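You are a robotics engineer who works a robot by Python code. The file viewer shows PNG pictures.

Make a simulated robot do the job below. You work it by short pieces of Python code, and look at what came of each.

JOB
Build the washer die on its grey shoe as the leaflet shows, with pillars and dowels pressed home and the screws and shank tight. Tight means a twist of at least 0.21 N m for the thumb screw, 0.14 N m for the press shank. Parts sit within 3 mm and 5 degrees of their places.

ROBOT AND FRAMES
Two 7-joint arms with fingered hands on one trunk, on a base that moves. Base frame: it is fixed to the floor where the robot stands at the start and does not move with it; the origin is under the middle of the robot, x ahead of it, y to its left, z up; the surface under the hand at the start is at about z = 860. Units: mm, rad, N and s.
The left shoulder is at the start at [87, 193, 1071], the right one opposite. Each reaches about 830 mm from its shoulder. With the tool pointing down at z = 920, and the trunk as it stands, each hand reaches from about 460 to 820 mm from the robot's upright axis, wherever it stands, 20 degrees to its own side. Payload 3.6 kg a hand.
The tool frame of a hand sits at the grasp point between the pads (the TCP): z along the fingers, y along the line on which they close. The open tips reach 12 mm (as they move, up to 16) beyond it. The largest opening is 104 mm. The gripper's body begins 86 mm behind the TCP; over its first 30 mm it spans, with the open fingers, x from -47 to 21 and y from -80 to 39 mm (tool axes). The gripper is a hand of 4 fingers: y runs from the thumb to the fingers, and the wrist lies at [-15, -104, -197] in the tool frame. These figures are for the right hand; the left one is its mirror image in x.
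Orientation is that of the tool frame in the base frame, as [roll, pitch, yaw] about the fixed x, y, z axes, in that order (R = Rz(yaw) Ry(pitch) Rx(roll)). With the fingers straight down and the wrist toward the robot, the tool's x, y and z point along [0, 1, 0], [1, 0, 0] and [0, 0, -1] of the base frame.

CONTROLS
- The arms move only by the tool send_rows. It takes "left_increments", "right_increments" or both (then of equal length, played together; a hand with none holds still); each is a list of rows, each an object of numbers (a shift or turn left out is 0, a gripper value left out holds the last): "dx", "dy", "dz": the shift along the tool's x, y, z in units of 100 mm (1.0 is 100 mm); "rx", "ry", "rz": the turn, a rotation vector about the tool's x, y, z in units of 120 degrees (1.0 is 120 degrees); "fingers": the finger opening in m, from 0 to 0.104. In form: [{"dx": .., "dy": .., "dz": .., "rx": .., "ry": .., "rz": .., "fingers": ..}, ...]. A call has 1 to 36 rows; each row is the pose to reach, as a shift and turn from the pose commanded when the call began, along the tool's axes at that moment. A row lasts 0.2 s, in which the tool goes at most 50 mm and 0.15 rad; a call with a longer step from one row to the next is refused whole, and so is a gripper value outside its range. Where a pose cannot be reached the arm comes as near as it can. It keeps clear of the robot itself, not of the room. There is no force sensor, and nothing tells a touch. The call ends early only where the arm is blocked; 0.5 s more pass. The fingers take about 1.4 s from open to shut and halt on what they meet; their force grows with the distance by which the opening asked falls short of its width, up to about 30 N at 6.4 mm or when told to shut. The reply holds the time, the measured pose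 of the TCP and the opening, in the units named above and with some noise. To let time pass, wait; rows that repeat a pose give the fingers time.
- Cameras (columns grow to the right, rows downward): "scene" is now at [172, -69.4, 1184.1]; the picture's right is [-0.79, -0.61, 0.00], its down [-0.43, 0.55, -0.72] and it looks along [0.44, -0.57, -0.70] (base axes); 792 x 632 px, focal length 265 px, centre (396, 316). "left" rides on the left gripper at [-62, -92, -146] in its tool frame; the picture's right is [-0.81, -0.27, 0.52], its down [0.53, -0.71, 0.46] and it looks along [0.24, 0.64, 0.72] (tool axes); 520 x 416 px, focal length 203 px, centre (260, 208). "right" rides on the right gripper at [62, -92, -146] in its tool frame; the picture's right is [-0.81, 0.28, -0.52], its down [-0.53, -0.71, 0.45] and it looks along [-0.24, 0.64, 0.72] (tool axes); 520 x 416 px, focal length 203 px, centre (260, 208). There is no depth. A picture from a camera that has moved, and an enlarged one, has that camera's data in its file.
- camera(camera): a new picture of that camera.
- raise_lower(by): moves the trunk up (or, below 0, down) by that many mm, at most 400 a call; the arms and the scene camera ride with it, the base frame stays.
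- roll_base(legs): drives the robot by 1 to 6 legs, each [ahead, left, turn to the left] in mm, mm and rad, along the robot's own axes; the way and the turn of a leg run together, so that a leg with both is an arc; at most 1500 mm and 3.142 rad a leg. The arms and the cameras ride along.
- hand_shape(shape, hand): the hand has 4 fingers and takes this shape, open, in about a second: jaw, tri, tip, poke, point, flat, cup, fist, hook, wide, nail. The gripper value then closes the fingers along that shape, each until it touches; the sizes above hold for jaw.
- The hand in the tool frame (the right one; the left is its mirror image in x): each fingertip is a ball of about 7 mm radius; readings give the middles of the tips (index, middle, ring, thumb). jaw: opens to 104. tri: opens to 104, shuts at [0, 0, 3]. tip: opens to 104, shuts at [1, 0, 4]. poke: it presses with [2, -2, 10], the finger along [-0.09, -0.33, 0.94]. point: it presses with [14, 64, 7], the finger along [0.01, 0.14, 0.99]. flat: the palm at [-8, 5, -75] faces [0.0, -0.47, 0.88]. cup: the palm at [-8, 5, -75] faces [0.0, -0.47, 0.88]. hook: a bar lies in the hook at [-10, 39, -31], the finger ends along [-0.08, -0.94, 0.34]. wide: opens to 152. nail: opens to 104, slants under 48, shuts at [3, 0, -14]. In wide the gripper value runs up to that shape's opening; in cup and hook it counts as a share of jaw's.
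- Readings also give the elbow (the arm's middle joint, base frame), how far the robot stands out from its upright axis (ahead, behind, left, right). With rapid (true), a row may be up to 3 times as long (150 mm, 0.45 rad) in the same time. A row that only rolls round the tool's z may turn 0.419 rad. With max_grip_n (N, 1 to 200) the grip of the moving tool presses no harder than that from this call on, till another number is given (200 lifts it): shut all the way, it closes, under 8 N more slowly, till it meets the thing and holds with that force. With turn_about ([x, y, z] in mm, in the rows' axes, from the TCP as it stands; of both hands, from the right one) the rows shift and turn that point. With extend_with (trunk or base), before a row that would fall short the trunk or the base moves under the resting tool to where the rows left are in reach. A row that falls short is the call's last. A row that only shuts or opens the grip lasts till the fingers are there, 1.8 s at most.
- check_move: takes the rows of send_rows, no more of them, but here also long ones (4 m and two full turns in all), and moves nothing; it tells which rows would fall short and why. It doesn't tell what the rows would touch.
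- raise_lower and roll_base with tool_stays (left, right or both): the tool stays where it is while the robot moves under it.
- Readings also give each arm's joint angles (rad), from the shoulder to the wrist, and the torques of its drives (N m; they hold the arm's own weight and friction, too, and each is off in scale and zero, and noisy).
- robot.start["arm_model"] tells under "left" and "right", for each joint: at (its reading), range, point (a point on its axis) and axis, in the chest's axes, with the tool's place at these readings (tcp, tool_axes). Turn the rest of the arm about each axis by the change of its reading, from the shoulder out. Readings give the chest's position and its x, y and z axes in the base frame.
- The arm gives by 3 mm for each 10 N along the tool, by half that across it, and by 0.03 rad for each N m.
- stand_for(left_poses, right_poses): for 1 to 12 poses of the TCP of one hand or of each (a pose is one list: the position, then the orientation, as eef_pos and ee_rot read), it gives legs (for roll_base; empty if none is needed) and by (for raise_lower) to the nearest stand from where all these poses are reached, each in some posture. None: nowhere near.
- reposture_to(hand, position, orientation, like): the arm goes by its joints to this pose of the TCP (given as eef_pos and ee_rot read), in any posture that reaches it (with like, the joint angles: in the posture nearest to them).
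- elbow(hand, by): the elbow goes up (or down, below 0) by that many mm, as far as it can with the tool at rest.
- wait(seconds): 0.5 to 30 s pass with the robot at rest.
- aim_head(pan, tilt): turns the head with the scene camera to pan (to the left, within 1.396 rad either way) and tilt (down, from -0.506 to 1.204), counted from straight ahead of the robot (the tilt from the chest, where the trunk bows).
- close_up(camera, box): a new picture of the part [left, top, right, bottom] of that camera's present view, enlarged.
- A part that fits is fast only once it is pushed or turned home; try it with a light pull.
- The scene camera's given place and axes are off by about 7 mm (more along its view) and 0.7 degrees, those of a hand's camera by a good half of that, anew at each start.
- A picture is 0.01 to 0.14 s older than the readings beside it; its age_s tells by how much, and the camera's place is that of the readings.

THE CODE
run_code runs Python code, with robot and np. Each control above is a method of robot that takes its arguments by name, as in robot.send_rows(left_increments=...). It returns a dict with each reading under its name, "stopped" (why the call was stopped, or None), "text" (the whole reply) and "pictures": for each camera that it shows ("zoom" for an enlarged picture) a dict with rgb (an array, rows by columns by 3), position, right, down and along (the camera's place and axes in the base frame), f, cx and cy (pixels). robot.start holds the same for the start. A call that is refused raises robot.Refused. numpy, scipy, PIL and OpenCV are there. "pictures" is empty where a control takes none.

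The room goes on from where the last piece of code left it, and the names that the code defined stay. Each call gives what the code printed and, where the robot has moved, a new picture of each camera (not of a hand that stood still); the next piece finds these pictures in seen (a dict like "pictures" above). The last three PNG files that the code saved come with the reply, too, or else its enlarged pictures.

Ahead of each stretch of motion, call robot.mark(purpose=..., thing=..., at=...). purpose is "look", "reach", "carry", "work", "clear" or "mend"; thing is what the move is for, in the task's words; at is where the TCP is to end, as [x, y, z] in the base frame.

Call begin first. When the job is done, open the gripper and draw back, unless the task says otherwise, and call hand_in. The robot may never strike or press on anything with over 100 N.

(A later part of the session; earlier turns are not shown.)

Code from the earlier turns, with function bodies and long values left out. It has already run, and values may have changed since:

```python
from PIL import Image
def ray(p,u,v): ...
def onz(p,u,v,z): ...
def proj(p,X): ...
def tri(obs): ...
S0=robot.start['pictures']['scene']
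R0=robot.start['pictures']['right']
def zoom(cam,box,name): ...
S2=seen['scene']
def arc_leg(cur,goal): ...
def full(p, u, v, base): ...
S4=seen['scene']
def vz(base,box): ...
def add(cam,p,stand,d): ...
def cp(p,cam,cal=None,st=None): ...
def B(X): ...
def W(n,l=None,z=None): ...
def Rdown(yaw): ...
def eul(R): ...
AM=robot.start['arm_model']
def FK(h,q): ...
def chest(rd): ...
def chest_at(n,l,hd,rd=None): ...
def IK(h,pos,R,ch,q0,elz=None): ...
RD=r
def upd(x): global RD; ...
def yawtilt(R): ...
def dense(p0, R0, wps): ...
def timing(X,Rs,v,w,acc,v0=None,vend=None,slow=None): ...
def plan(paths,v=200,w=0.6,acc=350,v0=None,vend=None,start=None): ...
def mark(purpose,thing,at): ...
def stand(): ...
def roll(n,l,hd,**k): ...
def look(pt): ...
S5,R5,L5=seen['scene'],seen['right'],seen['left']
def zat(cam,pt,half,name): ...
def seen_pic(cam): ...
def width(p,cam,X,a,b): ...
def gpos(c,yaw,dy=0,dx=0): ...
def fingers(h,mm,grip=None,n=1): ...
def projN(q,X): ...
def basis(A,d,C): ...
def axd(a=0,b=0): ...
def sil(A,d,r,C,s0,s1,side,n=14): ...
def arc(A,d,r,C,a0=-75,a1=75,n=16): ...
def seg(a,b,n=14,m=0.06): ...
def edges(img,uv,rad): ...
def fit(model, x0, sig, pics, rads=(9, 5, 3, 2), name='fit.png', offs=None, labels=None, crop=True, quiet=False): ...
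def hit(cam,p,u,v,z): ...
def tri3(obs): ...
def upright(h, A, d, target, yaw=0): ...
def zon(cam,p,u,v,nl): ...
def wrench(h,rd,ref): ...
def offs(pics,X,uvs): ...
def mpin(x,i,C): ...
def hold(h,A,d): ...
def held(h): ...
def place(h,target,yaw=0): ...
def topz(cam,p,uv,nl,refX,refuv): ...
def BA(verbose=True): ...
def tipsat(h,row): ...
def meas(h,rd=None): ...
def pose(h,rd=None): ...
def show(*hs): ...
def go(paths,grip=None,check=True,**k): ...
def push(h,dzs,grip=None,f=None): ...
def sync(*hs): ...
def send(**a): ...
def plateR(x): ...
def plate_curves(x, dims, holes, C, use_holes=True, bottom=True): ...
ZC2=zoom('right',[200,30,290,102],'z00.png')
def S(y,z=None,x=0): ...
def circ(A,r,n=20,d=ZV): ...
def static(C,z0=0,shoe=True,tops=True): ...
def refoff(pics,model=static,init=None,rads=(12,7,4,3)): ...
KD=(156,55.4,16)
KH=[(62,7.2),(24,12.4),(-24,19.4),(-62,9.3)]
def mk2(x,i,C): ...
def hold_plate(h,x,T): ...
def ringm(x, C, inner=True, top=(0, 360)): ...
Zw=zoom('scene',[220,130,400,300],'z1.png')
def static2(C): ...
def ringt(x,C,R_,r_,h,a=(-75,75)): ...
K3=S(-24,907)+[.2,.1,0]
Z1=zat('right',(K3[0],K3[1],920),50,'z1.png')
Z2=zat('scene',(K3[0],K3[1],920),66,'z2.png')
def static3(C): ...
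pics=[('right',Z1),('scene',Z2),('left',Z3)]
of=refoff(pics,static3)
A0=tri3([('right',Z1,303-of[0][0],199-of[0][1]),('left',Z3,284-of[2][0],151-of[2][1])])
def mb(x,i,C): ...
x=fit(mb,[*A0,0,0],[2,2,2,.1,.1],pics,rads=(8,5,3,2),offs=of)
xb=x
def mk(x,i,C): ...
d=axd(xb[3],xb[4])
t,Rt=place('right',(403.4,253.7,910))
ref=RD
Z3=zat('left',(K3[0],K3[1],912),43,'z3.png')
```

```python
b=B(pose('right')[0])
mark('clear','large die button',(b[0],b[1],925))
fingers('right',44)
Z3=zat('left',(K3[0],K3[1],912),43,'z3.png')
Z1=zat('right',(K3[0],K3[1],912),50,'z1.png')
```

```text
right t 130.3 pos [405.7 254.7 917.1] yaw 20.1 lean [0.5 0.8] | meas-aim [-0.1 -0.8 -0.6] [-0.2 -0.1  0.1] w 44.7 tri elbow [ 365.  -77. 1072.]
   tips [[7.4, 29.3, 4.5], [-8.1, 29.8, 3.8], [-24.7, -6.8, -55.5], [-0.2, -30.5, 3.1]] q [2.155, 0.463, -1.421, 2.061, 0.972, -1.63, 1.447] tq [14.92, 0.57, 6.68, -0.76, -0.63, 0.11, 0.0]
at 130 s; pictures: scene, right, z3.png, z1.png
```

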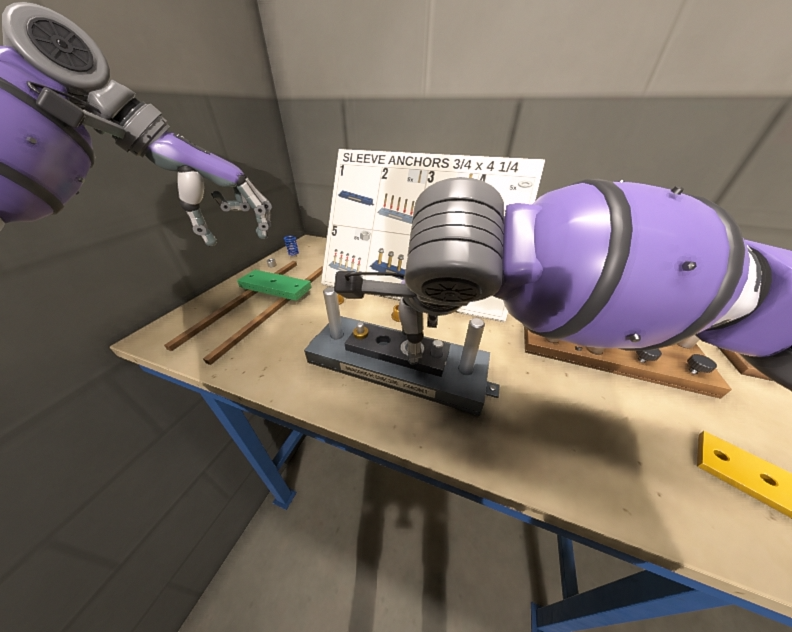

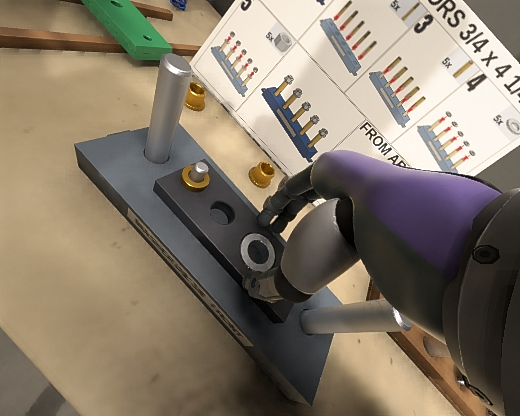

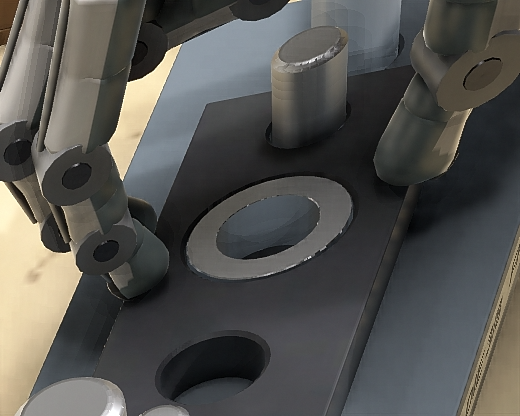

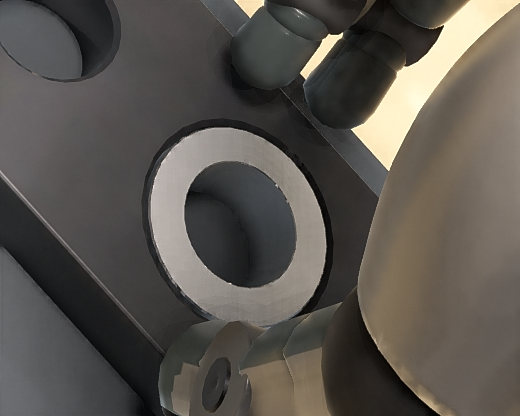

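```python
LP=dict(btnS=((618.6,713.7,877),18),sp2=((762.4,601,851),-35),sp2up=((755,610,960),-35),spr1=((702,708,895),18),k2=((403.5,301.7,918),-35),k2up=((403.5,301.7,1015),-35),dR=((403.3,216,905),-35),dRup=((403.3,216,1010),-35),pL=((403.5,386,1030),-35),green=((514,612,890),0),gpl=((403,278,1000),0),bush1=((529.5,466,885),-60))
RP=dict(park=((430,20,1015),45),yel=((366,-191,872),24),ypl=((403,278,930),0),pR=((403,170,1030),20),bush2=((525,315,885),60))
for st in [(-55,400,-30),(-45,350,-25),(-40,330,-30),(-50,350,-40),(-30,300,-20)]:
    ch=chest_at(*st);print(st)
    for h,PP in (('left',LP),('right',RP)):
      for nm,(pos,yaw) in PP.items():
        q,e,pts=IK(h,W(pos),Rdown(yaw),ch,np.array(AM['left']['at']),1050)
        print('  ',h,nm,np.round(q,1),round(e,1),'elbow',np.round(B(pts[3])))
print(robot.stand_for(left_poses=[list(W(LP[k][0]))+eul(Rdown(LP[k][1])) for k in ('btnS','sp2','spr1','k2','dR')])['text'])
```

```text
(-55, 400, -30)
   left btnS [-0.5  1.4  1.2  1.7  1.  -1.2  0.9] 0.0 elbow [ 249.  807. 1047.]
   left sp2 [ 2.   1.1 -1.3  0.6  1.8 -1.  -0.6] 0.0 elbow [ 396.  664. 1049.]
   left sp2up [ 2.   0.8 -0.   0.6  0.7 -1.6 -0.7] 0.0 elbow [ 414.  621. 1054.]
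   left spr1 [ 1.4  1.4 -0.7  1.3  1.  -1.2  0.7] 0.0 elbow [ 321.  761. 1050.]
   left k2 [ 2.   1.  -1.2  2.4  1.1 -1.6  1.3] 0.0 elbow [ 405.  645. 1050.]
   left k2up [ 2.   0.8 -0.8  2.3  1.3 -2.   1.1] 0.0 elbow [ 422.  594. 1050.]
   left dR [ 2.1  0.7 -1.3  2.2  1.  -1.6  1.3] 0.0 elbow [ 428.  554. 1050.]
   left dRup [ 2.   0.5 -0.9  2.1  1.1 -2.   1.2] 0.0 elbow [ 429.  508. 1050.]
   left pL [ 1.9  1.1 -0.5  2.4  1.5 -1.9  1. ] 0.0 elbow [ 389.  679. 1050.]
   left green [ 2.4  1.9 -1.7  2.3  1.1 -1.3  0.9] 0.0 elbow [ 201.  825. 1050.]
   left gpl [ 2.5  0.7 -1.4  2.2  1.4 -2.   1.9] 0.4 elbow [ 419.  552. 1149.]
   left bush1 [ 2.   1.6 -1.3  2.   1.7 -1.  -0.1] 0.0 elbow [ 298.  780. 1072.]
   right park [ 2.   0.4 -0.7  1.2  1.5 -1.7 -0.6] 0.0 elbow [ 128.  -48. 1050.]
   right yel [ 2.   0.8 -1.3  0.9  1.9 -1.2 -0.9] 0.0 elbow [  25. -106. 1049.]
   right ypl [ 2.1  0.2 -1.3  2.   1.  -1.6  1.1] 0.0 elbow [ 180.   10. 1050.]
   right pR [ 2.   0.4 -0.9  1.8  1.3 -1.7  0.4] 0.0 elbow [ 142.  -35. 1050.]
   right bush2 [ 2.1 -0.1 -1.3  0.9  1.7 -1.1 -0.6] 0.0 elbow [ 223.   99. 1050.]
(-45, 350, -25)
   left btnS [ 2.7  1.7 -2.   1.7  1.1 -1.2  0.8] 0.0 elbow [ 238.  776. 1051.]
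   left sp2 [ 2.   0.9 -1.1  0.4  1.7 -1.1 -0.8] 0.0 elbow [ 403.  612. 1049.]
   left sp2up [ 2.1  0.8 -0.   0.4  0.6 -1.5 -0.9] 0.8 elbow [ 411.  592. 1088.]
   left spr1 [ 1.7  1.4 -0.9  1.2  1.1 -1.2  0.6] 0.0 elbow [ 314.  729. 1050.]
   left k2 [ 2.   1.1 -1.2  2.5  1.1 -1.6  1.2] 2.3 elbow [ 384.  649. 1050.]
   left k2up [ 2.   0.9 -0.7  2.4  1.3 -1.9  1.1] 0.0 elbow [ 408.  599. 1050.]
   left dR [ 2.1  0.7 -1.3  2.3  1.  -1.6  1.3] 0.0 elbow [ 421.  557. 1050.]
   left dRup [ 2.   0.6 -0.9  2.2  1.2 -2.   1.2] 0.0 elbow [ 428.  509. 1050.]
   left pL [ 1.8  1.2 -0.4  2.4  1.5 -1.9  0.9] 0.0 elbow [ 359.  685. 1050.]
   left green [ 2.4  1.9 -1.7  2.2  1.1 -1.2  0.8] 0.0 elbow [ 177.  795. 1050.]
   left gpl [ 2.4  0.7 -1.4  2.3  1.4 -2.   1.9] 0.4 elbow [ 413.  554. 1143.]
   left bush1 [ 0.7  1.5 -0.1  2.   1.7 -1.1 -0.2] 0.0 elbow [ 276.  756. 1050.]
   right park [ 2.   0.6 -0.8  1.5  1.6 -1.6 -0.4] 0.0 elbow [ 133. -117. 1050.]
   right yel [ 2.   1.1 -1.3  1.4  1.9 -1.1 -0.7] 0.0 elbow [  -2. -170. 1049.]
   right ypl [ 2.1  0.1 -1.3  2.   1.  -1.7  1.3] 0.0 elbow [ 229.   -7. 1050.]
   right pR [ 2.   0.4 -0.9  1.9  1.3 -1.7  0.6] 0.0 elbow [ 184.  -71. 1050.]
   right bush2 [ 2.1 -0.1 -1.4  1.1  1.6 -1.1 -0.4] 0.0 elbow [ 252.   49. 1050.]
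(-40, 330, -30)
   left btnS [ 2.4  1.9 -1.7  1.6  1.1 -1.1  0.7] 0.0 elbow [ 231.  750. 1050.]
   left sp2 [ 2.   1.1 -1.2  0.5  1.8 -1.1 -0.8] 0.0 elbow [ 403.  609. 1049.]
   left sp2up [ 2.   0.9  0.   0.5  0.6 -1.6 -0.9] 0.4 elbow [ 420.  577. 1077.]
   left spr1 [ 2.9  1.6 -2.3  1.2  1.2 -1.1  0.6] 0.1 elbow [ 310.  711. 1070.]
   left k2 [ 1.9  1.2 -1.   2.5  1.2 -1.6  1.1] 21.9 elbow [ 382.  641. 1050.]
   left k2up [ 1.9  1.1 -0.6  2.5  1.4 -1.9  1.1] 0.0 elbow [ 409.  599. 1050.]
   left dR [ 2.   0.9 -1.3  2.5  1.  -1.6  1.4] 0.0 elbow [ 428.  554. 1050.]
   left dRup [ 2.   0.7 -0.8  2.3  1.2 -2.   1.2] 0.0 elbow [ 441.  503. 1050.]
   left pL [ 1.4  1.4  0.   2.5  1.6 -1.8  0.9] 0.0 elbow [ 341.  687. 1050.]
   left green [ 2.3  2.1 -1.6  2.2  1.2 -1.2  0.7] 0.0 elbow [ 158.  765. 1050.]
   left gpl [ 2.5  0.9 -1.4  2.4  1.5 -2.   1.9] 0.5 elbow [ 420.  551. 1146.]
   left bush1 [ 2.5  1.8 -1.8  2.   1.7 -1.1 -0.3] 0.0 elbow [ 261.  738. 1051.]
   right park [ 2.   0.4 -0.9  1.5  1.6 -1.6 -0.3] 0.0 elbow [ 135. -124. 1050.]
   right yel [ 2.   1.  -1.4  1.4  1.8 -1.1 -0.6] 0.0 elbow [  -6. -188. 1050.]
   right ypl [ 2.1 -0.  -1.3  1.9  0.9 -1.7  1.3] 0.0 elbow [ 225.   -6. 1050.]
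   right pR [ 2.   0.2 -0.9  1.9  1.2 -1.7  0.6] 0.0 elbow [ 186.  -72. 1050.]
   right bush2 [ 2.1 -0.2 -1.4  1.   1.6 -1.1 -0.4] 0.0 elbow [ 246.   58. 1050.]
(-50, 350, -40)
   left btnS [ 2.3  2.1 -1.6  1.6  1.1 -1.1  0.6] 0.0 elbow [ 230.  742. 1050.]
   left sp2 [ 1.8  1.4 -1.   0.6  1.8 -1.1 -0.8] 0.0 elbow [ 402.  613. 1049.]
   left sp2up [ 1.9  1.1  0.2  0.5  0.6 -1.6 -0.9] 0.2 elbow [ 425.  573. 1067.]
   left spr1 [ 2.5  1.8 -1.7  1.3  1.1 -1.2  0.5] 0.0 elbow [ 312.  704. 1051.]
   left k2 [ 1.4  1.4 -0.5  2.5  1.3 -1.6  1.1] 30.0 elbow [ 385.  637. 1048.]
   left k2up [ 1.7  1.3 -0.4  2.5  1.5 -1.9  1.1] 2.9 elbow [ 413.  596. 1050.]
   left dR [ 2.   1.1 -1.2  2.5  1.  -1.6  1.4] 3.1 elbow [ 434.  550. 1050.]
   left dRup [ 2.   1.  -0.8  2.4  1.3 -2.   1.3] 0.0 elbow [ 448.  501. 1054.]
   left pL [ 2.9  1.7 -1.5  2.5  1.7 -1.8  0.8] 2.8 elbow [ 329.  692. 1058.]
   left green [ 2.3  2.3 -1.5  2.2  1.2 -1.2  0.6] 0.0 elbow [ 152.  754. 1050.]
   left gpl [ 2.6  1.1 -1.5  2.5  1.5 -2.   2. ] 0.5 elbow [ 425.  550. 1148.]
   left bush1 [ 2.4  2.  -1.6  2.   1.8 -1.1 -0.4] 0.0 elbow [ 257.  732. 1050.]
   right park [ 2.   0.1 -0.7  1.1  1.4 -1.7 -0.5] 0.0 elbow [ 127.  -61. 1050.]
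   right yel [ 2.1  0.6 -1.4  1.   1.9 -1.2 -0.8] 0.0 elbow [   7. -145. 1049.]
   right ypl [ 2.1 -0.2 -1.3  1.8  0.9 -1.6  1.1] 0.0 elbow [ 176.   13. 1050.]
   right pR [ 2.   0.  -0.9  1.7  1.2 -1.7  0.4] 0.0 elbow [ 145.  -39. 1050.]
   right bush2 [ 2.2 -0.4 -1.6  0.9  1.9 -0.9 -0.6] 20.7 elbow [ 199.   77. 1074.]
(-30, 300, -20)
   left btnS [ 2.9  1.7 -2.2  1.6  1.1 -1.1  0.7] 0.0 elbow [ 230.  744. 1052.]
   left sp2 [ 2.   0.8 -0.5  0.2  1.2 -1.2 -1. ] 4.7 elbow [ 409.  566. 1058.]
   left sp2up [ 2.2  0.8 -0.2  0.2  0.7 -1.4 -0.9] 6.1 elbow [ 405.  571. 1109.]
   left spr1 [ 1.8  1.3 -1.   1.1  1.1 -1.2  0.5] 0.0 elbow [ 312.  697. 1050.]
   left k2 [ 2.   1.1 -1.1  2.5  1.2 -1.5  1.1] 13.8 elbow [ 362.  647. 1050.]
   left k2up [ 2.   0.9 -0.7  2.4  1.4 -1.9  1.1] 0.0 elbow [ 390.  605. 1050.]
   left dR [ 2.1  0.8 -1.3  2.4  1.  -1.6  1.3] 0.0 elbow [ 411.  560. 1050.]
   left dRup [ 2.   0.6 -0.9  2.3  1.2 -2.   1.2] 0.0 elbow [ 425.  510. 1050.]
   left pL [ 1.7  1.2 -0.3  2.4  1.6 -1.8  0.8] 0.0 elbow [ 324.  687. 1050.]
   left green [ 2.4  1.9 -1.7  2.1  1.2 -1.2  0.6] 0.0 elbow [ 156.  762. 1050.]
   left gpl [ 2.4  0.8 -1.3  2.4  1.4 -2.   1.9] 0.4 elbow [ 406.  556. 1137.]
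   left bush1 [ 0.8  1.5 -0.1  1.9  1.8 -1.1 -0.4] 0.0 elbow [ 257.  732. 1050.]
   right park [ 2.   0.7 -0.9  1.7  1.6 -1.5 -0.2] 0.0 elbow [ 154. -174. 1050.]
   right yel [ 1.9  1.3 -1.2  1.7  1.8 -1.1 -0.5] 0.0 elbow [ -11. -223. 1050.]
   right ypl [ 2.1  0.1 -1.3  2.1  0.9 -1.8  1.4] 0.0 elbow [ 281.  -15. 1050.]
   right pR [ 2.   0.4 -0.9  2.1  1.2 -1.8  0.8] 0.0 elbow [ 237.  -97. 1050.]
   right bush2 [ 2.1  0.  -1.4  1.3  1.5 -1.1 -0.2] 0.0 elbow [ 288.    8. 1050.]
legs: [[300.0, 225.0, 0.0], [0.0, 0.0, -0.262]]
by: 100.0
at 130 s; pictures: scene
```

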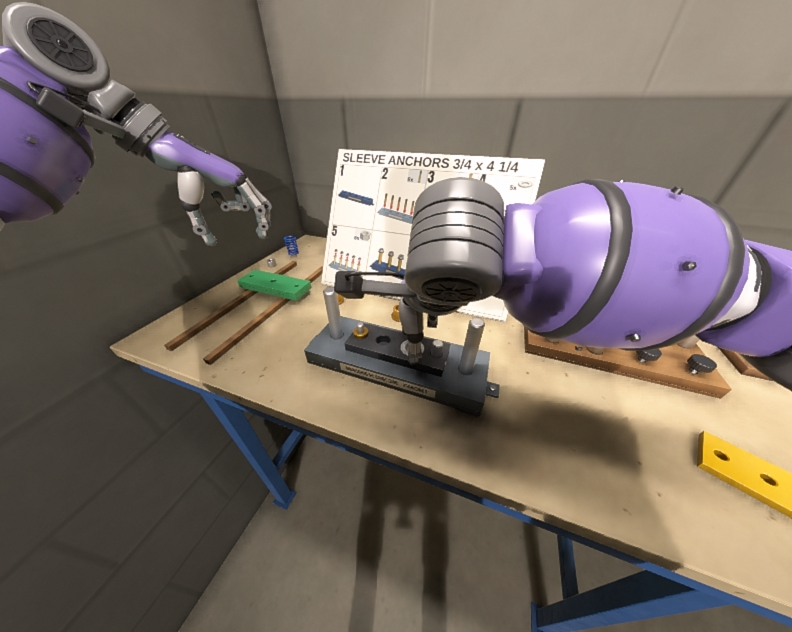

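```python
Lc=robot.camera(camera='left')['pictures']['left']
TL=tri3([('scene',Zw,503,69),('left',Lc,97,143),('right',R0,306,58),('scene',S0,227,94)])
BL=tri3([('scene',Zw,440,570),('left',Lc,256,233),('right',ZC2,709-520,297),('left',L5,272,200)])
for uv in [(480,555),(230,517),(775,598)]: print('foot',hit('scene',S4,*uv,0))
for uv in [(400,400),(630,630)]: print('wall foot',hit('scene',S2,*uv,0))
print('wall foot',hit('scene',seen['scene'],168,630,0),hit('scene',seen['scene'],280,480,0), hit('scene',S4,155,600,0),hit('scene',S4,218,497,0))
print(hit('scene',S0,152,630,0),hit('scene',S0,240,490,0))
for st in [(40,230,-15),(30,240,-20),(-60,200,0),(-60,190,-5)]:
    ch=chest_at(*st);print(st)
    for h,PP in (('left',{**LP,'stay':((430,570,1030),-40)}),('right',RP)):
      for nm,(pos,yaw) in PP.items():
        q,e,pts=IK(h,W(pos),Rdown(yaw),ch,np.array(AM['left']['at']),1050)
        print('  ',h,nm,np.round(q,1),round(e,1),'elbow',np.round(B(pts[3])))
```

```text
tri [ 727.7  534.2 1126.6] [[1.0, -0.4], [-0.7, 0.0], [-0.5, 0.3], [0.1, -0.1]]
tri [578.8 534.2 865.8] [[-2.2, -2.5], [0.8, 0.1], [2.2, 3.1], [0.0, 0.1]]
foot [ 310.548 -211.05     0.   ]
foot [312.344 693.986   0.   ]
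foot [  313.19 -1111.13     0.  ]
wall foot [-721.873  765.619    0.   ]
wall foot [326.186 780.718   0.   ]
wall foot [-50.973 808.869   0.   ] [384.237 769.207   0.   ] [ 88.925 794.149   0.   ] [367.119 779.032   0.   ]
[-59.291 780.504   0.   ] [297.21  730.762   0.   ]
(40, 230, -15)
   left btnS [ 2.5  1.8 -1.8  1.6  1.2 -1.1  0.5] 0.0 elbow [ 226.  702. 1051.]
   left sp2 [ 2.   1.1 -1.3  0.7  1.9 -1.1 -0.9] 0.0 elbow [ 404.  606. 1049.]
   left sp2up [ 1.9  0.9 -0.2  0.7  0.9 -1.6 -0.9] 0.0 elbow [ 433.  569. 1052.]
   left spr1 [ 1.5  1.4 -0.7  1.3  1.2 -1.1  0.4] 0.0 elbow [ 312.  675. 1050.]
   left k2 [ 1.9  1.2 -0.9  2.5  1.5 -1.5  0.9] 58.3 elbow [ 373.  635. 1049.]
   left k2up [ 1.9  1.  -0.5  2.5  1.7 -2.   1.1] 26.5 elbow [ 424.  582. 1049.]
   left dR [ 2.   0.8 -1.2  2.5  1.2 -1.7  1.3] 40.2 elbow [ 459.  524. 1050.]
   left dRup [ 2.1  0.6 -0.8  2.5  1.5 -2.   1.3] 11.6 elbow [ 472.  490. 1069.]
   left pL [ 1.2  1.4  0.3  2.5  1.9 -1.7  0.7] 14.0 elbow [ 301.  680. 1050.]
   left green [ 2.3  2.1 -1.6  2.2  1.3 -1.1  0.4] 0.0 elbow [ 133.  704. 1050.]
   left gpl [ 2.5  0.8 -1.2  2.5  1.7 -2.   1.9] 29.5 elbow [ 440.  533. 1162.]
   left bush1 [ 2.6  1.7 -1.9  2.1  1.8 -1.1 -0.5] 0.0 elbow [ 237.  700. 1051.]
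   left stay [-0.7  1.1  2.   2.1  2.  -1.6 -0.3] 0.0 elbow [ 139.  704. 1048.]
   right park [ 2.   0.9 -0.8  2.2  1.7 -1.5  0.2] 0.0 elbow [ 221. -255. 1050.]
   right yel [ 2.7  1.7 -2.1  2.2  1.7 -1.  -0.2] 0.0 elbow [ -10. -279. 1051.]
   right ypl [ 2.1 -0.1 -1.3  2.2  1.  -2.   1.8] 0.1 elbow [ 387.   -6. 1065.]
   right pR [ 2.1  0.3 -0.9  2.3  1.3 -2.   1.2] 0.1 elbow [ 357. -114. 1063.]
   right bush2 [ 2.1  0.1 -1.4  1.6  1.3 -1.1  0.3] 0.0 elbow [ 379.  -50. 1050.]
(30, 240, -20)
   left btnS [ 2.4  1.9 -1.7  1.6  1.2 -1.1  0.5] 0.0 elbow [ 226.  701. 1050.]
   left sp2 [ 1.9  1.2 -1.3  0.7  1.9 -1.1 -0.8] 0.0 elbow [ 403.  608. 1049.]
   left sp2up [ 1.9  1.  -0.2  0.7  1.  -1.6 -0.8] 0.0 elbow [ 431.  576. 1051.]
   left spr1 [ 2.5  1.6 -1.9  1.3  1.3 -1.   0.4] 0.0 elbow [ 310.  676. 1072.]
   left k2 [ 1.7  1.3 -0.8  2.5  1.5 -1.5  0.9] 60.9 elbow [ 374.  635. 1048.]
   left k2up [ 1.9  1.  -0.4  2.5  1.7 -2.   1.1] 28.7 elbow [ 427.  580. 1049.]
   left dR [ 2.   0.9 -1.2  2.5  1.3 -1.7  1.3] 43.1 elbow [ 463.  521. 1050.]
   left dRup [ 2.1  0.7 -0.8  2.5  1.5 -2.   1.3] 14.0 elbow [ 476.  489. 1072.]
   left pL [ 2.9  1.7 -1.5  2.5  1.9 -1.6  0.6] 15.4 elbow [ 279.  688. 1069.]
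   left green [ 2.3  2.2 -1.6  2.2  1.3 -1.1  0.4] 0.0 elbow [ 132.  701. 1050.]
   left gpl [ 2.6  0.9 -1.3  2.5  1.7 -2.   1.9] 31.9 elbow [ 443.  531. 1164.]
   left bush1 [ 2.5  1.8 -1.8  2.1  1.8 -1.1 -0.5] 0.0 elbow [ 236.  699. 1050.]
   left stay [-0.7  1.   2.   2.1  2.  -1.6 -0.3] 0.0 elbow [ 138.  702. 1049.]
   right park [ 2.   0.8 -0.9  2.   1.7 -1.5  0.1] 0.0 elbow [ 204. -240. 1050.]
   right yel [ 1.4  1.5 -0.8  2.1  1.7 -1.  -0.2] 0.0 elbow [ -11. -278. 1050.]
   right ypl [ 2.1 -0.1 -1.3  2.1  1.  -2.   1.7] 0.0 elbow [ 356.  -10. 1050.]
   right pR [ 2.   0.2 -0.8  2.2  1.2 -2.   1.1] 0.0 elbow [ 327. -108. 1050.]
   right bush2 [ 2.1 -0.  -1.4  1.5  1.4 -1.1  0.2] 0.0 elbow [ 352.  -37. 1050.]
(-60, 200, 0)
   left btnS [ 2.   0.9 -1.2  0.8  1.2 -1.   0.2] 0.0 elbow [ 234.  627. 1050.]
   left sp2 [ 2.   0.5 -0.8  0.2  1.4 -0.9 -1. ] 78.4 elbow [ 317.  511. 1052.]
   left sp2up [ 2.2  0.5 -1.1  0.2  1.5 -1.1 -1. ] 77.7 elbow [ 313.  517. 1103.]
   left spr1 [ 2.1  0.5 -0.5  0.2  0.6 -0.9 -0.1] 29.2 elbow [ 305.  537. 1076.]
   left k2 [ 2.   1.  -1.2  2.3  1.2 -1.3  0.7] 0.0 elbow [ 223.  636. 1050.]
   left k2up [ 2.   0.8 -0.8  2.2  1.4 -1.6  0.6] 0.0 elbow [ 258.  604. 1050.]
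   left dR [ 2.1  0.7 -1.3  2.2  1.1 -1.4  0.9] 0.0 elbow [ 285.  570. 1050.]
   left dRup [ 2.   0.5 -0.9  2.1  1.3 -1.7  0.8] 0.0 elbow [ 308.  531. 1050.]
   left pL [ 1.9  1.  -0.7  2.1  1.5 -1.6  0.4] 0.0 elbow [ 204.  651. 1050.]
   left green [ 1.8  1.3 -1.1  1.7  1.3 -1.1  0.4] 0.0 elbow [ 129.  689. 1050.]
   left gpl [ 2.1  0.6 -1.   2.2  1.1 -2.   1.4] 0.1 elbow [ 298.  550. 1065.]
   left bush1 [ 2.   1.  -1.3  1.4  1.9 -1.2 -0.7] 0.0 elbow [ 214.  644. 1050.]
   left stay [ 1.7  1.3 -0.5  1.7  1.7 -1.6 -0.3] 0.0 elbow [ 134.  687. 1050.]
   right park [ 1.9  1.  -0.8  2.   1.6 -1.5  0.2] 0.0 elbow [ 210. -246. 1050.]
   right yel [ 2.5  1.8 -1.9  2.1  1.6 -1.  -0.1] 0.0 elbow [  -7. -303. 1051.]
   right ypl [ 2.1  0.2 -1.3  2.   0.9 -1.9  1.6] 0.0 elbow [ 339.  -13. 1050.]
   right pR [ 2.   0.5 -0.8  2.1  1.2 -2.   1. ] 0.0 elbow [ 317. -109. 1050.]
   right bush2 [ 2.1  0.2 -1.4  1.4  1.4 -1.1  0.1] 0.0 elbow [ 338.  -29. 1050.]
(-60, 190, -5)
   left btnS [ 2.   1.1 -1.2  0.9  1.3 -1.   0.2] 0.0 elbow [ 236.  621. 1050.]
   left sp2 [ 2.   0.5 -0.4  0.2  1.  -1.  -1.1] 72.7 elbow [ 329.  503. 1053.]
   left sp2up [ 2.2  0.6 -0.3  0.2  0.8 -1.2 -1. ] 72.6 elbow [ 325.  509. 1104.]
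   left spr1 [ 2.1  0.6 -0.5  0.2  0.6 -1.  -0.2] 25.0 elbow [ 316.  529. 1077.]
   left k2 [ 2.   1.1 -1.2  2.3  1.3 -1.3  0.7] 0.0 elbow [ 218.  634. 1050.]
   left k2up [ 2.   1.  -0.8  2.2  1.5 -1.6  0.6] 0.0 elbow [ 257.  603. 1050.]
   left dR [ 2.   0.9 -1.3  2.3  1.1 -1.4  0.9] 0.0 elbow [ 288.  570. 1050.]
   left dRup [ 2.   0.7 -0.9  2.2  1.3 -1.7  0.8] 0.0 elbow [ 315.  531. 1050.]
   left pL [ 1.8  1.2 -0.6  2.2  1.6 -1.6  0.4] 0.0 elbow [ 197.  647. 1050.]
   left green [ 1.5  1.5 -0.7  1.7  1.3 -1.1  0.3] 0.0 elbow [ 127.  676. 1050.]
   left gpl [ 2.1  0.8 -1.   2.3  1.2 -2.   1.4] 0.1 elbow [ 302.  551. 1066.]
   left bush1 [ 2.   1.2 -1.2  1.5  1.9 -1.2 -0.7] 0.0 elbow [ 212.  638. 1050.]
   left stay [ 1.4  1.4 -0.1  1.7  1.8 -1.6 -0.4] 0.0 elbow [ 132.  675. 1050.]
   right park [ 2.   0.9 -0.8  1.9  1.6 -1.5  0.2] 0.0 elbow [ 212. -248. 1050.]
   right yel [ 2.9  1.6 -2.3  2.1  1.6 -1.  -0.1] 0.0 elbow [  -3. -322. 1057.]
   right ypl [ 2.1  0.  -1.3  1.9  0.9 -1.9  1.6] 0.0 elbow [ 323.  -15. 1050.]
   right pR [ 2.   0.3 -0.9  2.   1.1 -1.9  1. ] 0.0 elbow [ 306. -109. 1050.]
   right bush2 [ 2.1  0.  -1.4  1.2  1.4 -1.1  0. ] 0.0 elbow [ 323.  -20. 1050.]
at 130 s; pictures: none, as the robot has not moved
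```

```python
b=B(pose('right')[0])
mark('clear','large die button',(430,-60,1015))
go({'right':[((b[0],b[1]-3,1015),20,44,40),((430,-60,1015),45,44)]},v=220)
mark('reach','large-bore brass spacer',(762,601,875))
roll(35,205,-15,tool_stays='left');print(stand());sync();show()
look((600,480,880))
upd(robot.hand_shape(shape='nail',hand='left'))
```

```text
right t 133.1 pos [ 430.7  -60.7 1015.5] yaw 45.0 lean [0.2 0.3] | meas-aim [ 0.7 -0.7  0.5] [ 0.3 -0.2 -0. ] w 44.4 tri elbow [ 181. -329. 1081.]
   tips [[7.4, 29.3, 4.5], [-7.6, 29.1, 3.0], [-25.4, -6.5, -54.3], [-0.2, -30.5, 3.1]] q [2.075, 1.484, -0.986, 2.061, 1.751, -1.356, 0.093] tq [7.73, 0.85, 6.06, -1.75, -0.11, 0.52, 0.07]
(np.float64(33.1), np.float64(200.6), np.float64(-15.64))
aim left [ 432.8  567.1 1031. ] -40.52 [0.02 0.09]
aim right [ 383.5 -213.2 1015. ] 14.73 [0.23 0.13]
left t 138.0 pos [ 432.   566.7 1032.1] yaw -40.4 lean [0.1 0.1] | meas-aim [-0.8 -0.4  1.1] [-0.  -0.1  0.1] w 59.5 tri elbow [  92.  658. 1132.]
   tips [[-7.8, 36.7, 4.3], [9.6, 37.2, 4.0], [25.3, -7.0, -54.1], [-0.2, -38.4, 3.3]] q [1.89, 2.206, -0.925, 1.983, 2.234, -1.321, -0.546] tq [-1.14, 4.1, 5.93, -1.85, 0.35, 0.44, -0.06]
right t 138.0 pos [ 381.2 -213.9 1016.2] yaw 14.7 lean [0.2 0.2] | meas-aim [-2.3 -0.7  1.2] [0. 0. 0.] w 44.4 tri elbow [  37. -319. 1081.]
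   tips [[7.4, 29.3, 4.5], [-7.6, 29.1, 3.0], [-25.4, -6.5, -54.3], [-0.2, -30.5, 3.1]] q [2.082, 1.48, -0.981, 2.059, 1.752, -1.368, 0.098] tq [8.26, 0.88, 6.06, -1.69, -0.02, 0.6, 0.04]
at 141 s; pictures: scene, right, left
```

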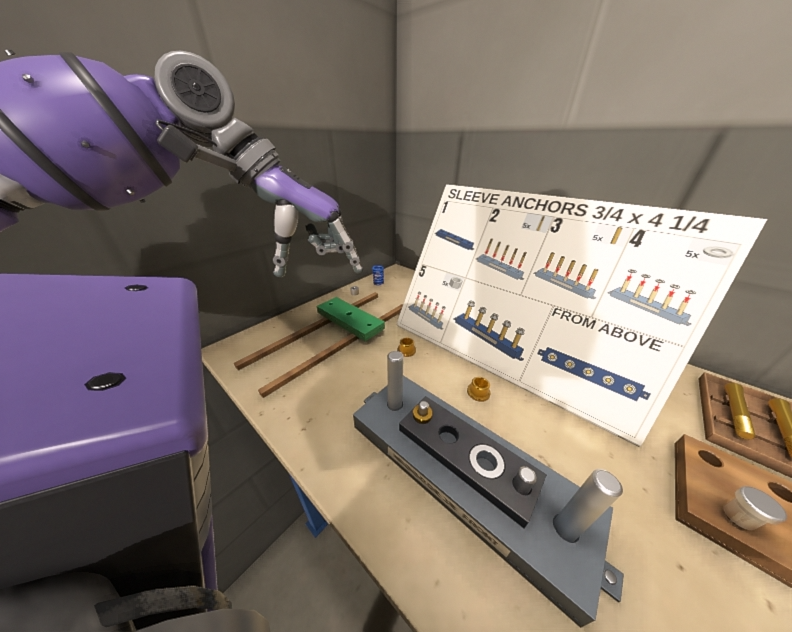

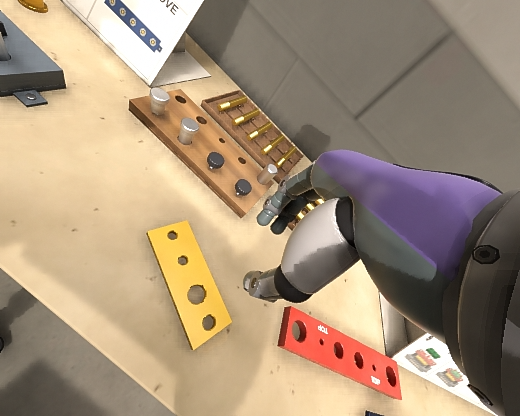

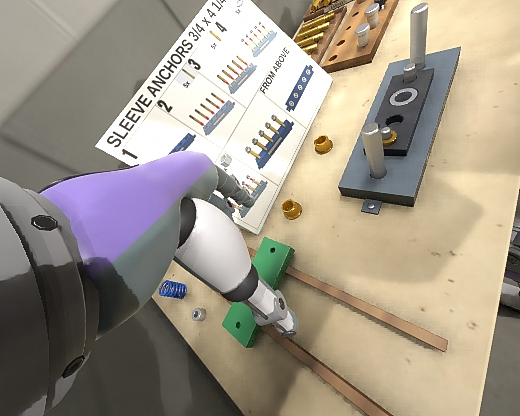

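```python
ZRed=zoom('right',[265,296,415,416],'z0.png')
g=gpos((762.4,601,897),-25,0,-1.5)
mark('reach','large-bore brass spacer',g)
go({'left':[((580,615,985),-28,40,80),((g[0]-12,g[1]+6,945),-25,40,35),(g,-25,40)]},v=180)
Z1=zat('left',(762,601,875),50,'z1.png')
Z2=zoom('left',[0,0,520,416],'z2.png')
Image.fromarray(ZRed['rgb']).save('z3.png')
```

```text
left t 143.8 pos [760.7 601.8 896.5] yaw -25.1 lean [-0.2 -0. ] | meas-aim [-2.3 -0.6 -0.5] [-0.   0.2 -0.1] w 40.5 nail elbow [ 404.  565. 1041.]
   tips [[-1.7, 27.3, -13.4], [7.8, -3.8, -48.2], [24.6, -7.3, -56.8], [-1.3, -28.1, -14.3]] q [1.873, 1.037, -0.674, 0.658, 1.365, -1.316, -0.693] tq [12.98, 5.56, 3.21, 3.66, 0.31, 0.28, -0.02]
at 144 s; pictures: scene, left, z1.png, z2.png, z3.png
```

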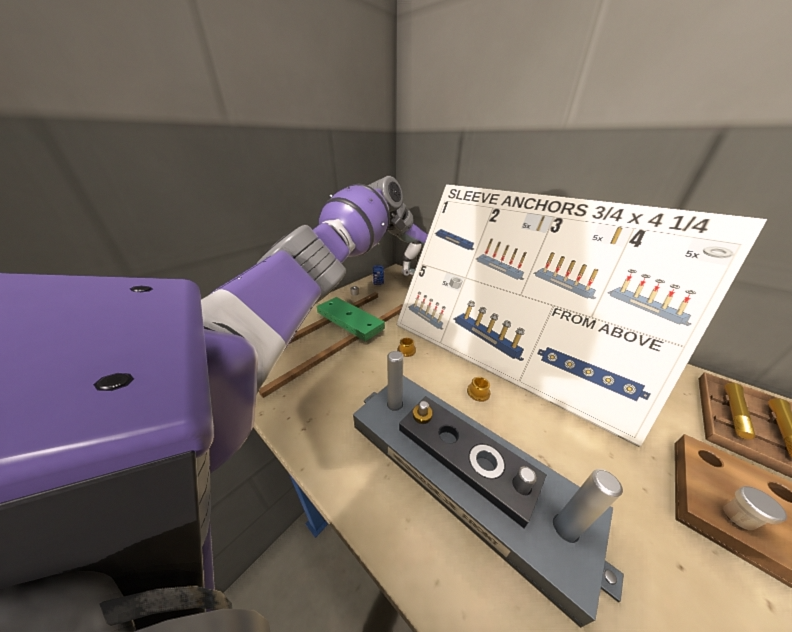

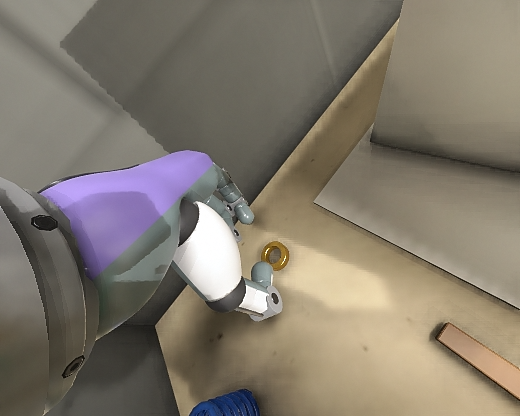

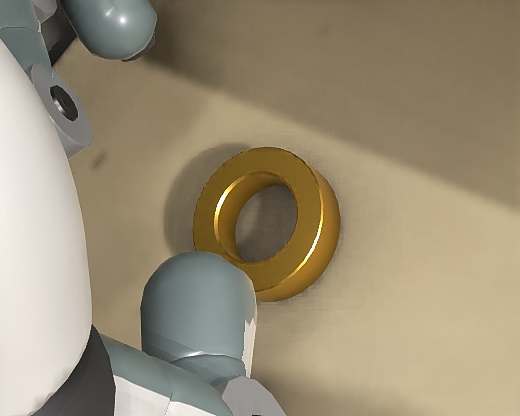

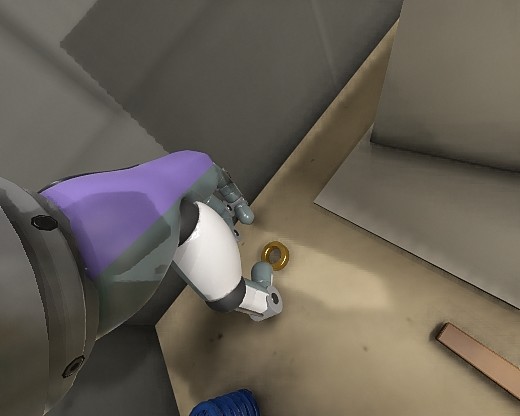

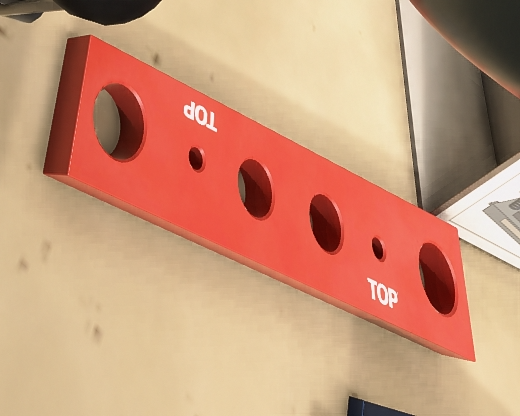

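```python
r0=hit('left',Z1,257,219,869.2)
xr=fit(lambda x,i,C: ringm([x[0],x[1],869.2,x[2],x[3],7.7],C),[r0[0],r0[1],14,9],[3,3,2,2],[('left',Z1)],rads=(8,5,3,2))
def rel2aim(h,X):
    # a point measured with this hand's camera, re-expressed against the commanded aim
    pm,Rm=meas(h);pa,Ra=pose(h);return B(pa+Ra@Rm.T@(W(X)-pm))
c2=rel2aim('left',[xr[0],xr[1],869.2]);print(c2)
g=gpos((c2[0],c2[1],851),-25,-0.6,-2)
mark('reach','large-bore brass spacer',g);ref=RD
go({'left':[((g[0],g[1],872),-25,39,5),(g,-25,39)]},v=60,vend=(10,25))
print(wrench('left',RD,ref))
Z1=zat('left',(762,601,868),50,'z1.png')
```

```text
fit [764.978 603.628  13.975   8.691] sd [0.062 0.056 0.048 0.091] med px 0.19
[767.382 604.238 869.719]
left t 145.5 pos [767.9 605.3 852.2] yaw -25.0 lean [ 0.  -0.1] | meas-aim [-0.8 -0.5  1.2] [-0.1 -0.   0. ] w 39.8 nail elbow [ 415.  553. 1026.]
   tips [[-0.7, 26.5, -13.8], [7.8, -3.8, -48.2], [24.6, -7.3, -56.8], [-1.3, -28.1, -14.3]] q [1.822, 0.983, -0.649, 0.543, 1.375, -1.236, -0.787] tq [10.53, 5.59, 2.48, 3.15, 0.26, 0.02, -0.1]
(array([-1.5, -0.5, -3.8]), array([-0.09, -0.39, -0.03]))
at 145 s; pictures: scene, left, fit.png, z1.png
```

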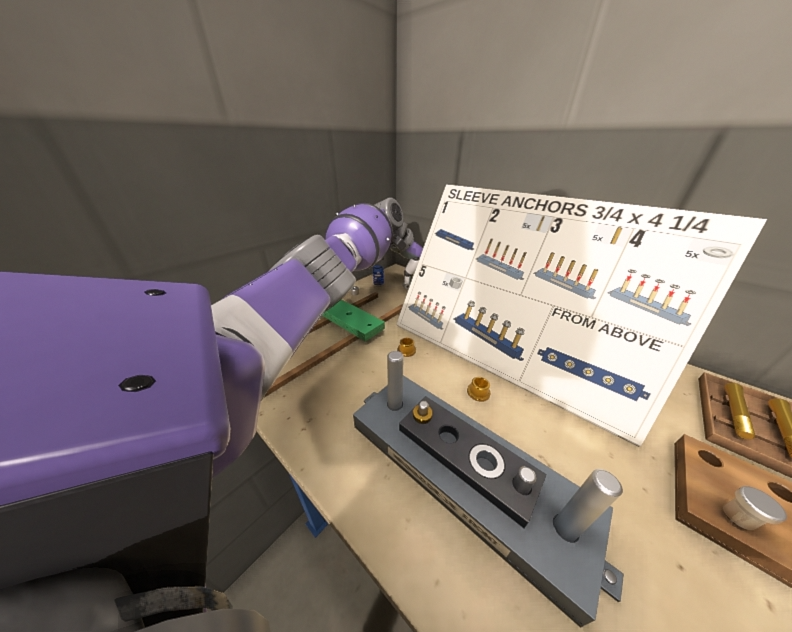

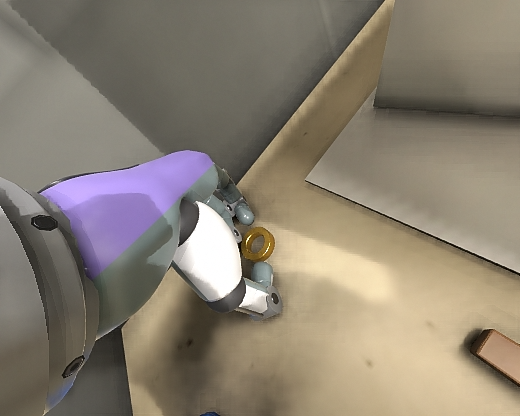

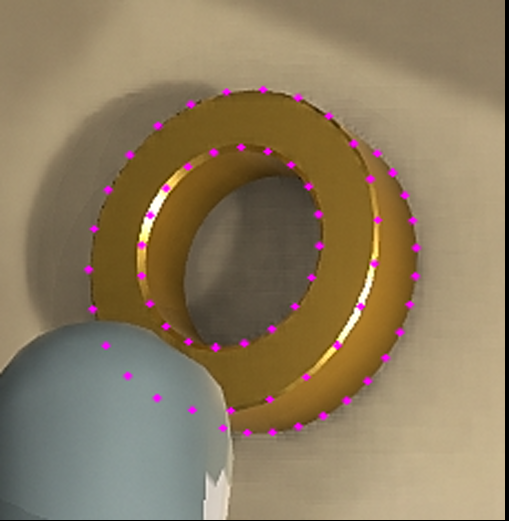

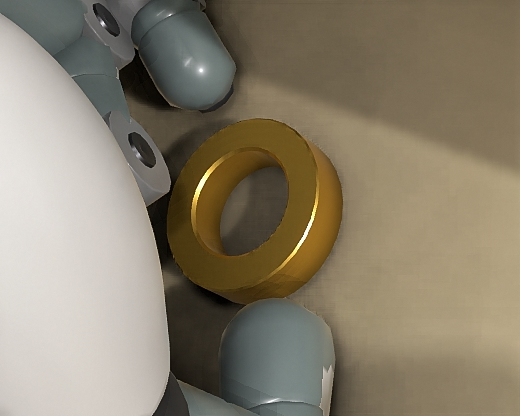

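```python
fingers('left',0,grip=5)
assert 22<RD['left_gripper_width']<30
b=B(pose('left')[0])
mark('carry','large-bore brass spacer',(403,216,925))
go({'left':[((b[0],b[1]+2,940),-25,None,35),((560,615,1005),-30,None,90),((520,190,1025),-45)]},v=190,v0=(25,40))
Z1=zoom('left',[215,205,305,277],'z1.png')
print(RD['left_gripper_width'])
```

```text
left t 146.2 pos [768.4 605.1 851.7] yaw -25.1 lean [ 0.1 -0.2] | meas-aim [-0.4 -0.7  0.7] [-0.2 -0.1 -0.1] w 31.0 nail elbow [ 415.  553. 1028.]
   tips [[-3.1, 20.9, -14.1], [7.8, -3.8, -48.2], [24.6, -7.3, -56.8], [-1.8, -22.3, -15.4]] q [1.819, 0.983, -0.648, 0.545, 1.377, -1.232, -0.787] tq [11.09, 5.42, 2.32, 2.98, 0.13, 0.02, -0.13]
Traceback (most recent call last):
  File "code77", line 2, in <module>
    assert 22<RD['left_gripper_width']<30
           ^^^^^^^^^^^^^^^^^^^^^^^^^^^^^^
AssertionError
at 146 s; pictures: scene, left
```

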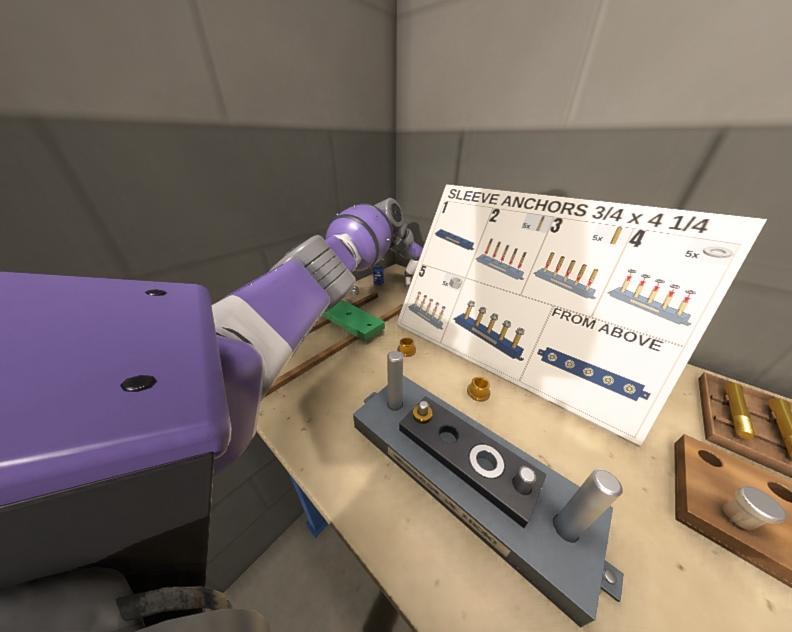

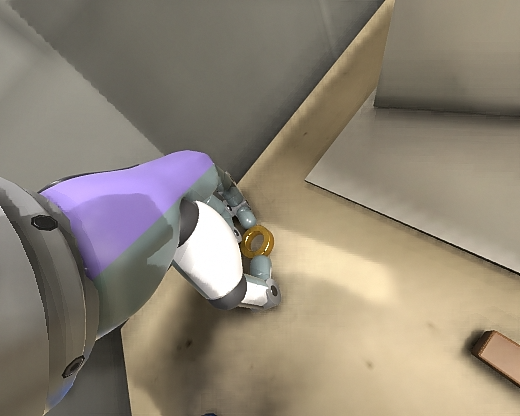

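```python
Z1=zoom('left',[215,205,305,277],'z1.png')
upd(robot.wait(seconds=0.5));show('left')
```

```text
left t 146.7 pos [767.9 605.1 851.9] yaw -25.1 lean [ 0.  -0.1] | meas-aim [-0.8 -0.7  0.9] [-0.1 -0.  -0.1] w 24.7 nail elbow [ 413.  554. 1027.]
   tips [[-2.2, 18.9, -13.2], [7.4, -4.2, -47.7], [24.6, -7.3, -56.8], [-2.9, -21.2, -14.6]] q [1.82, 0.984, -0.648, 0.545, 1.377, -1.234, -0.787] tq [10.93, 5.27, 2.31, 2.79, 0.12, 0.23, -0.16]
at 147 s; pictures: scene, left, z1.png
```

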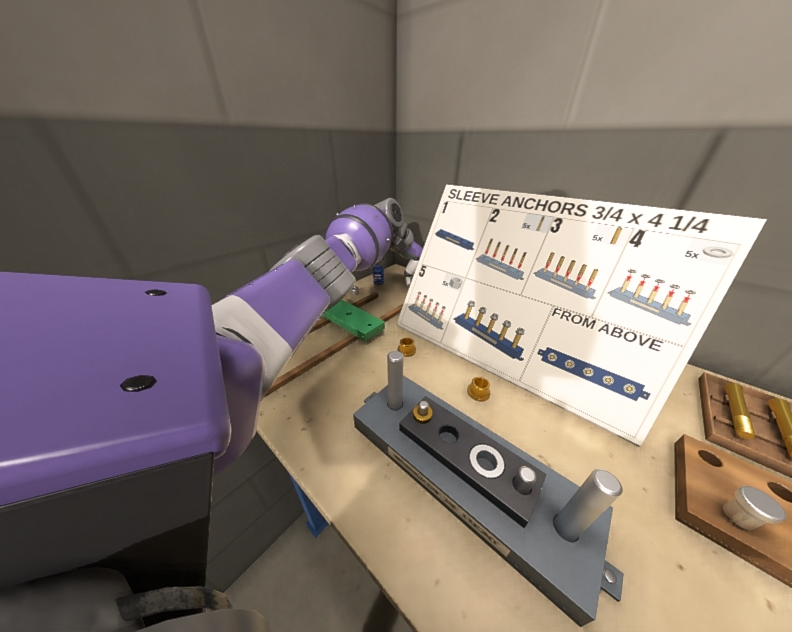

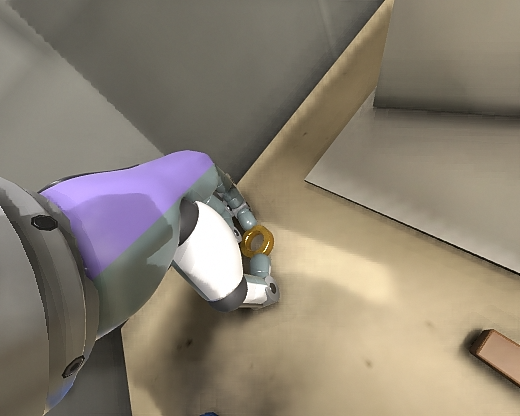

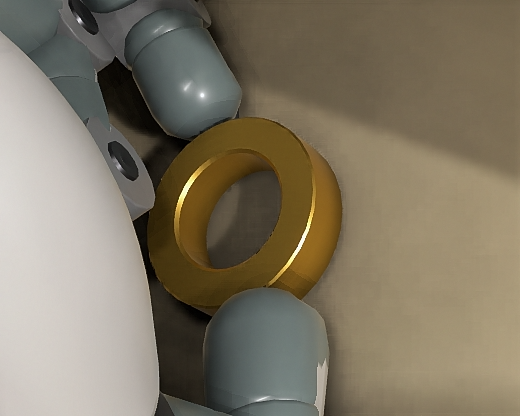

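```python
b=B(pose('left')[0])
mark('carry','large-bore brass spacer',(403,216,925))
go({'left':[((b[0],b[1]+2,940),-25,None,35),((560,615,1005),-30,None,90),((520,190,1025),-45)]},v=190,v0=(25,40))
Z1=zoom('left',[215,205,305,277],'z1.png')
if RD['left_gripper_width']>20:
    roll(-60,190,-5);print(stand());sync();show()
    look((403,280,900))
```

```text
left t 152.5 pos [ 521.1  190.2 1025.6] yaw -45.0 lean [0.2 0. ] | meas-aim [1.1 0.2 0.6] [ 0.  -0.2  0. ] w 22.0 nail elbow [ 449.  504. 1045.]
   tips [[-2.8, 18.3, -14.0], [8.4, -3.4, -57.8], [24.6, -4.8, -63.7], [-2.1, -20.3, -14.6]] q [1.986, 0.803, -0.766, 2.145, 1.372, -1.726, 0.672] tq [11.73, 1.88, 5.01, -0.54, -0.46, 0.49, -0.06]
(np.float64(-58.4), np.float64(187.0), np.float64(-4.64))
aim left [ 421.6  269.5 1026. ] -34.26 [0.18 0.09]
aim right [ 361.4 -152.  1015. ] 25.48 [0.2  0.17]
left t 154.0 pos [ 421.1  270.  1025.7] yaw -34.3 lean [0.1 0. ] | meas-aim [-0.4  0.5 -0.3] [-0.  0. -0.] w 22.0 nail elbow [ 292.  563. 1045.]
   tips [[-2.8, 18.3, -14.0], [8.4, -3.4, -57.8], [24.6, -4.8, -63.7], [-2.1, -20.3, -14.6]] q [1.986, 0.803, -0.766, 2.145, 1.372, -1.726, 0.672] tq [12.29, 0.97, 5.12, -0.58, -0.45, 0.41, -0.05]
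right t 154.0 pos [ 360.1 -153.7 1015.5] yaw 25.4 lean [0.2 0.3] | meas-aim [-1.3 -1.7  0.5] [ 0.1 -0.  -0.1] w 44.4 tri elbow [  41. -323. 1079.]
   tips [[7.4, 29.3, 4.5], [-7.6, 29.1, 3.0], [-25.4, -6.5, -54.3], [-0.2, -30.5, 3.1]] q [2.086, 1.478, -0.977, 2.058, 1.754, -1.374, 0.098] tq [7.85, 1.25, 5.92, -1.61, 0.0, 0.73, 0.01]
at 155 s; pictures: scene, right, left, z1.png
```

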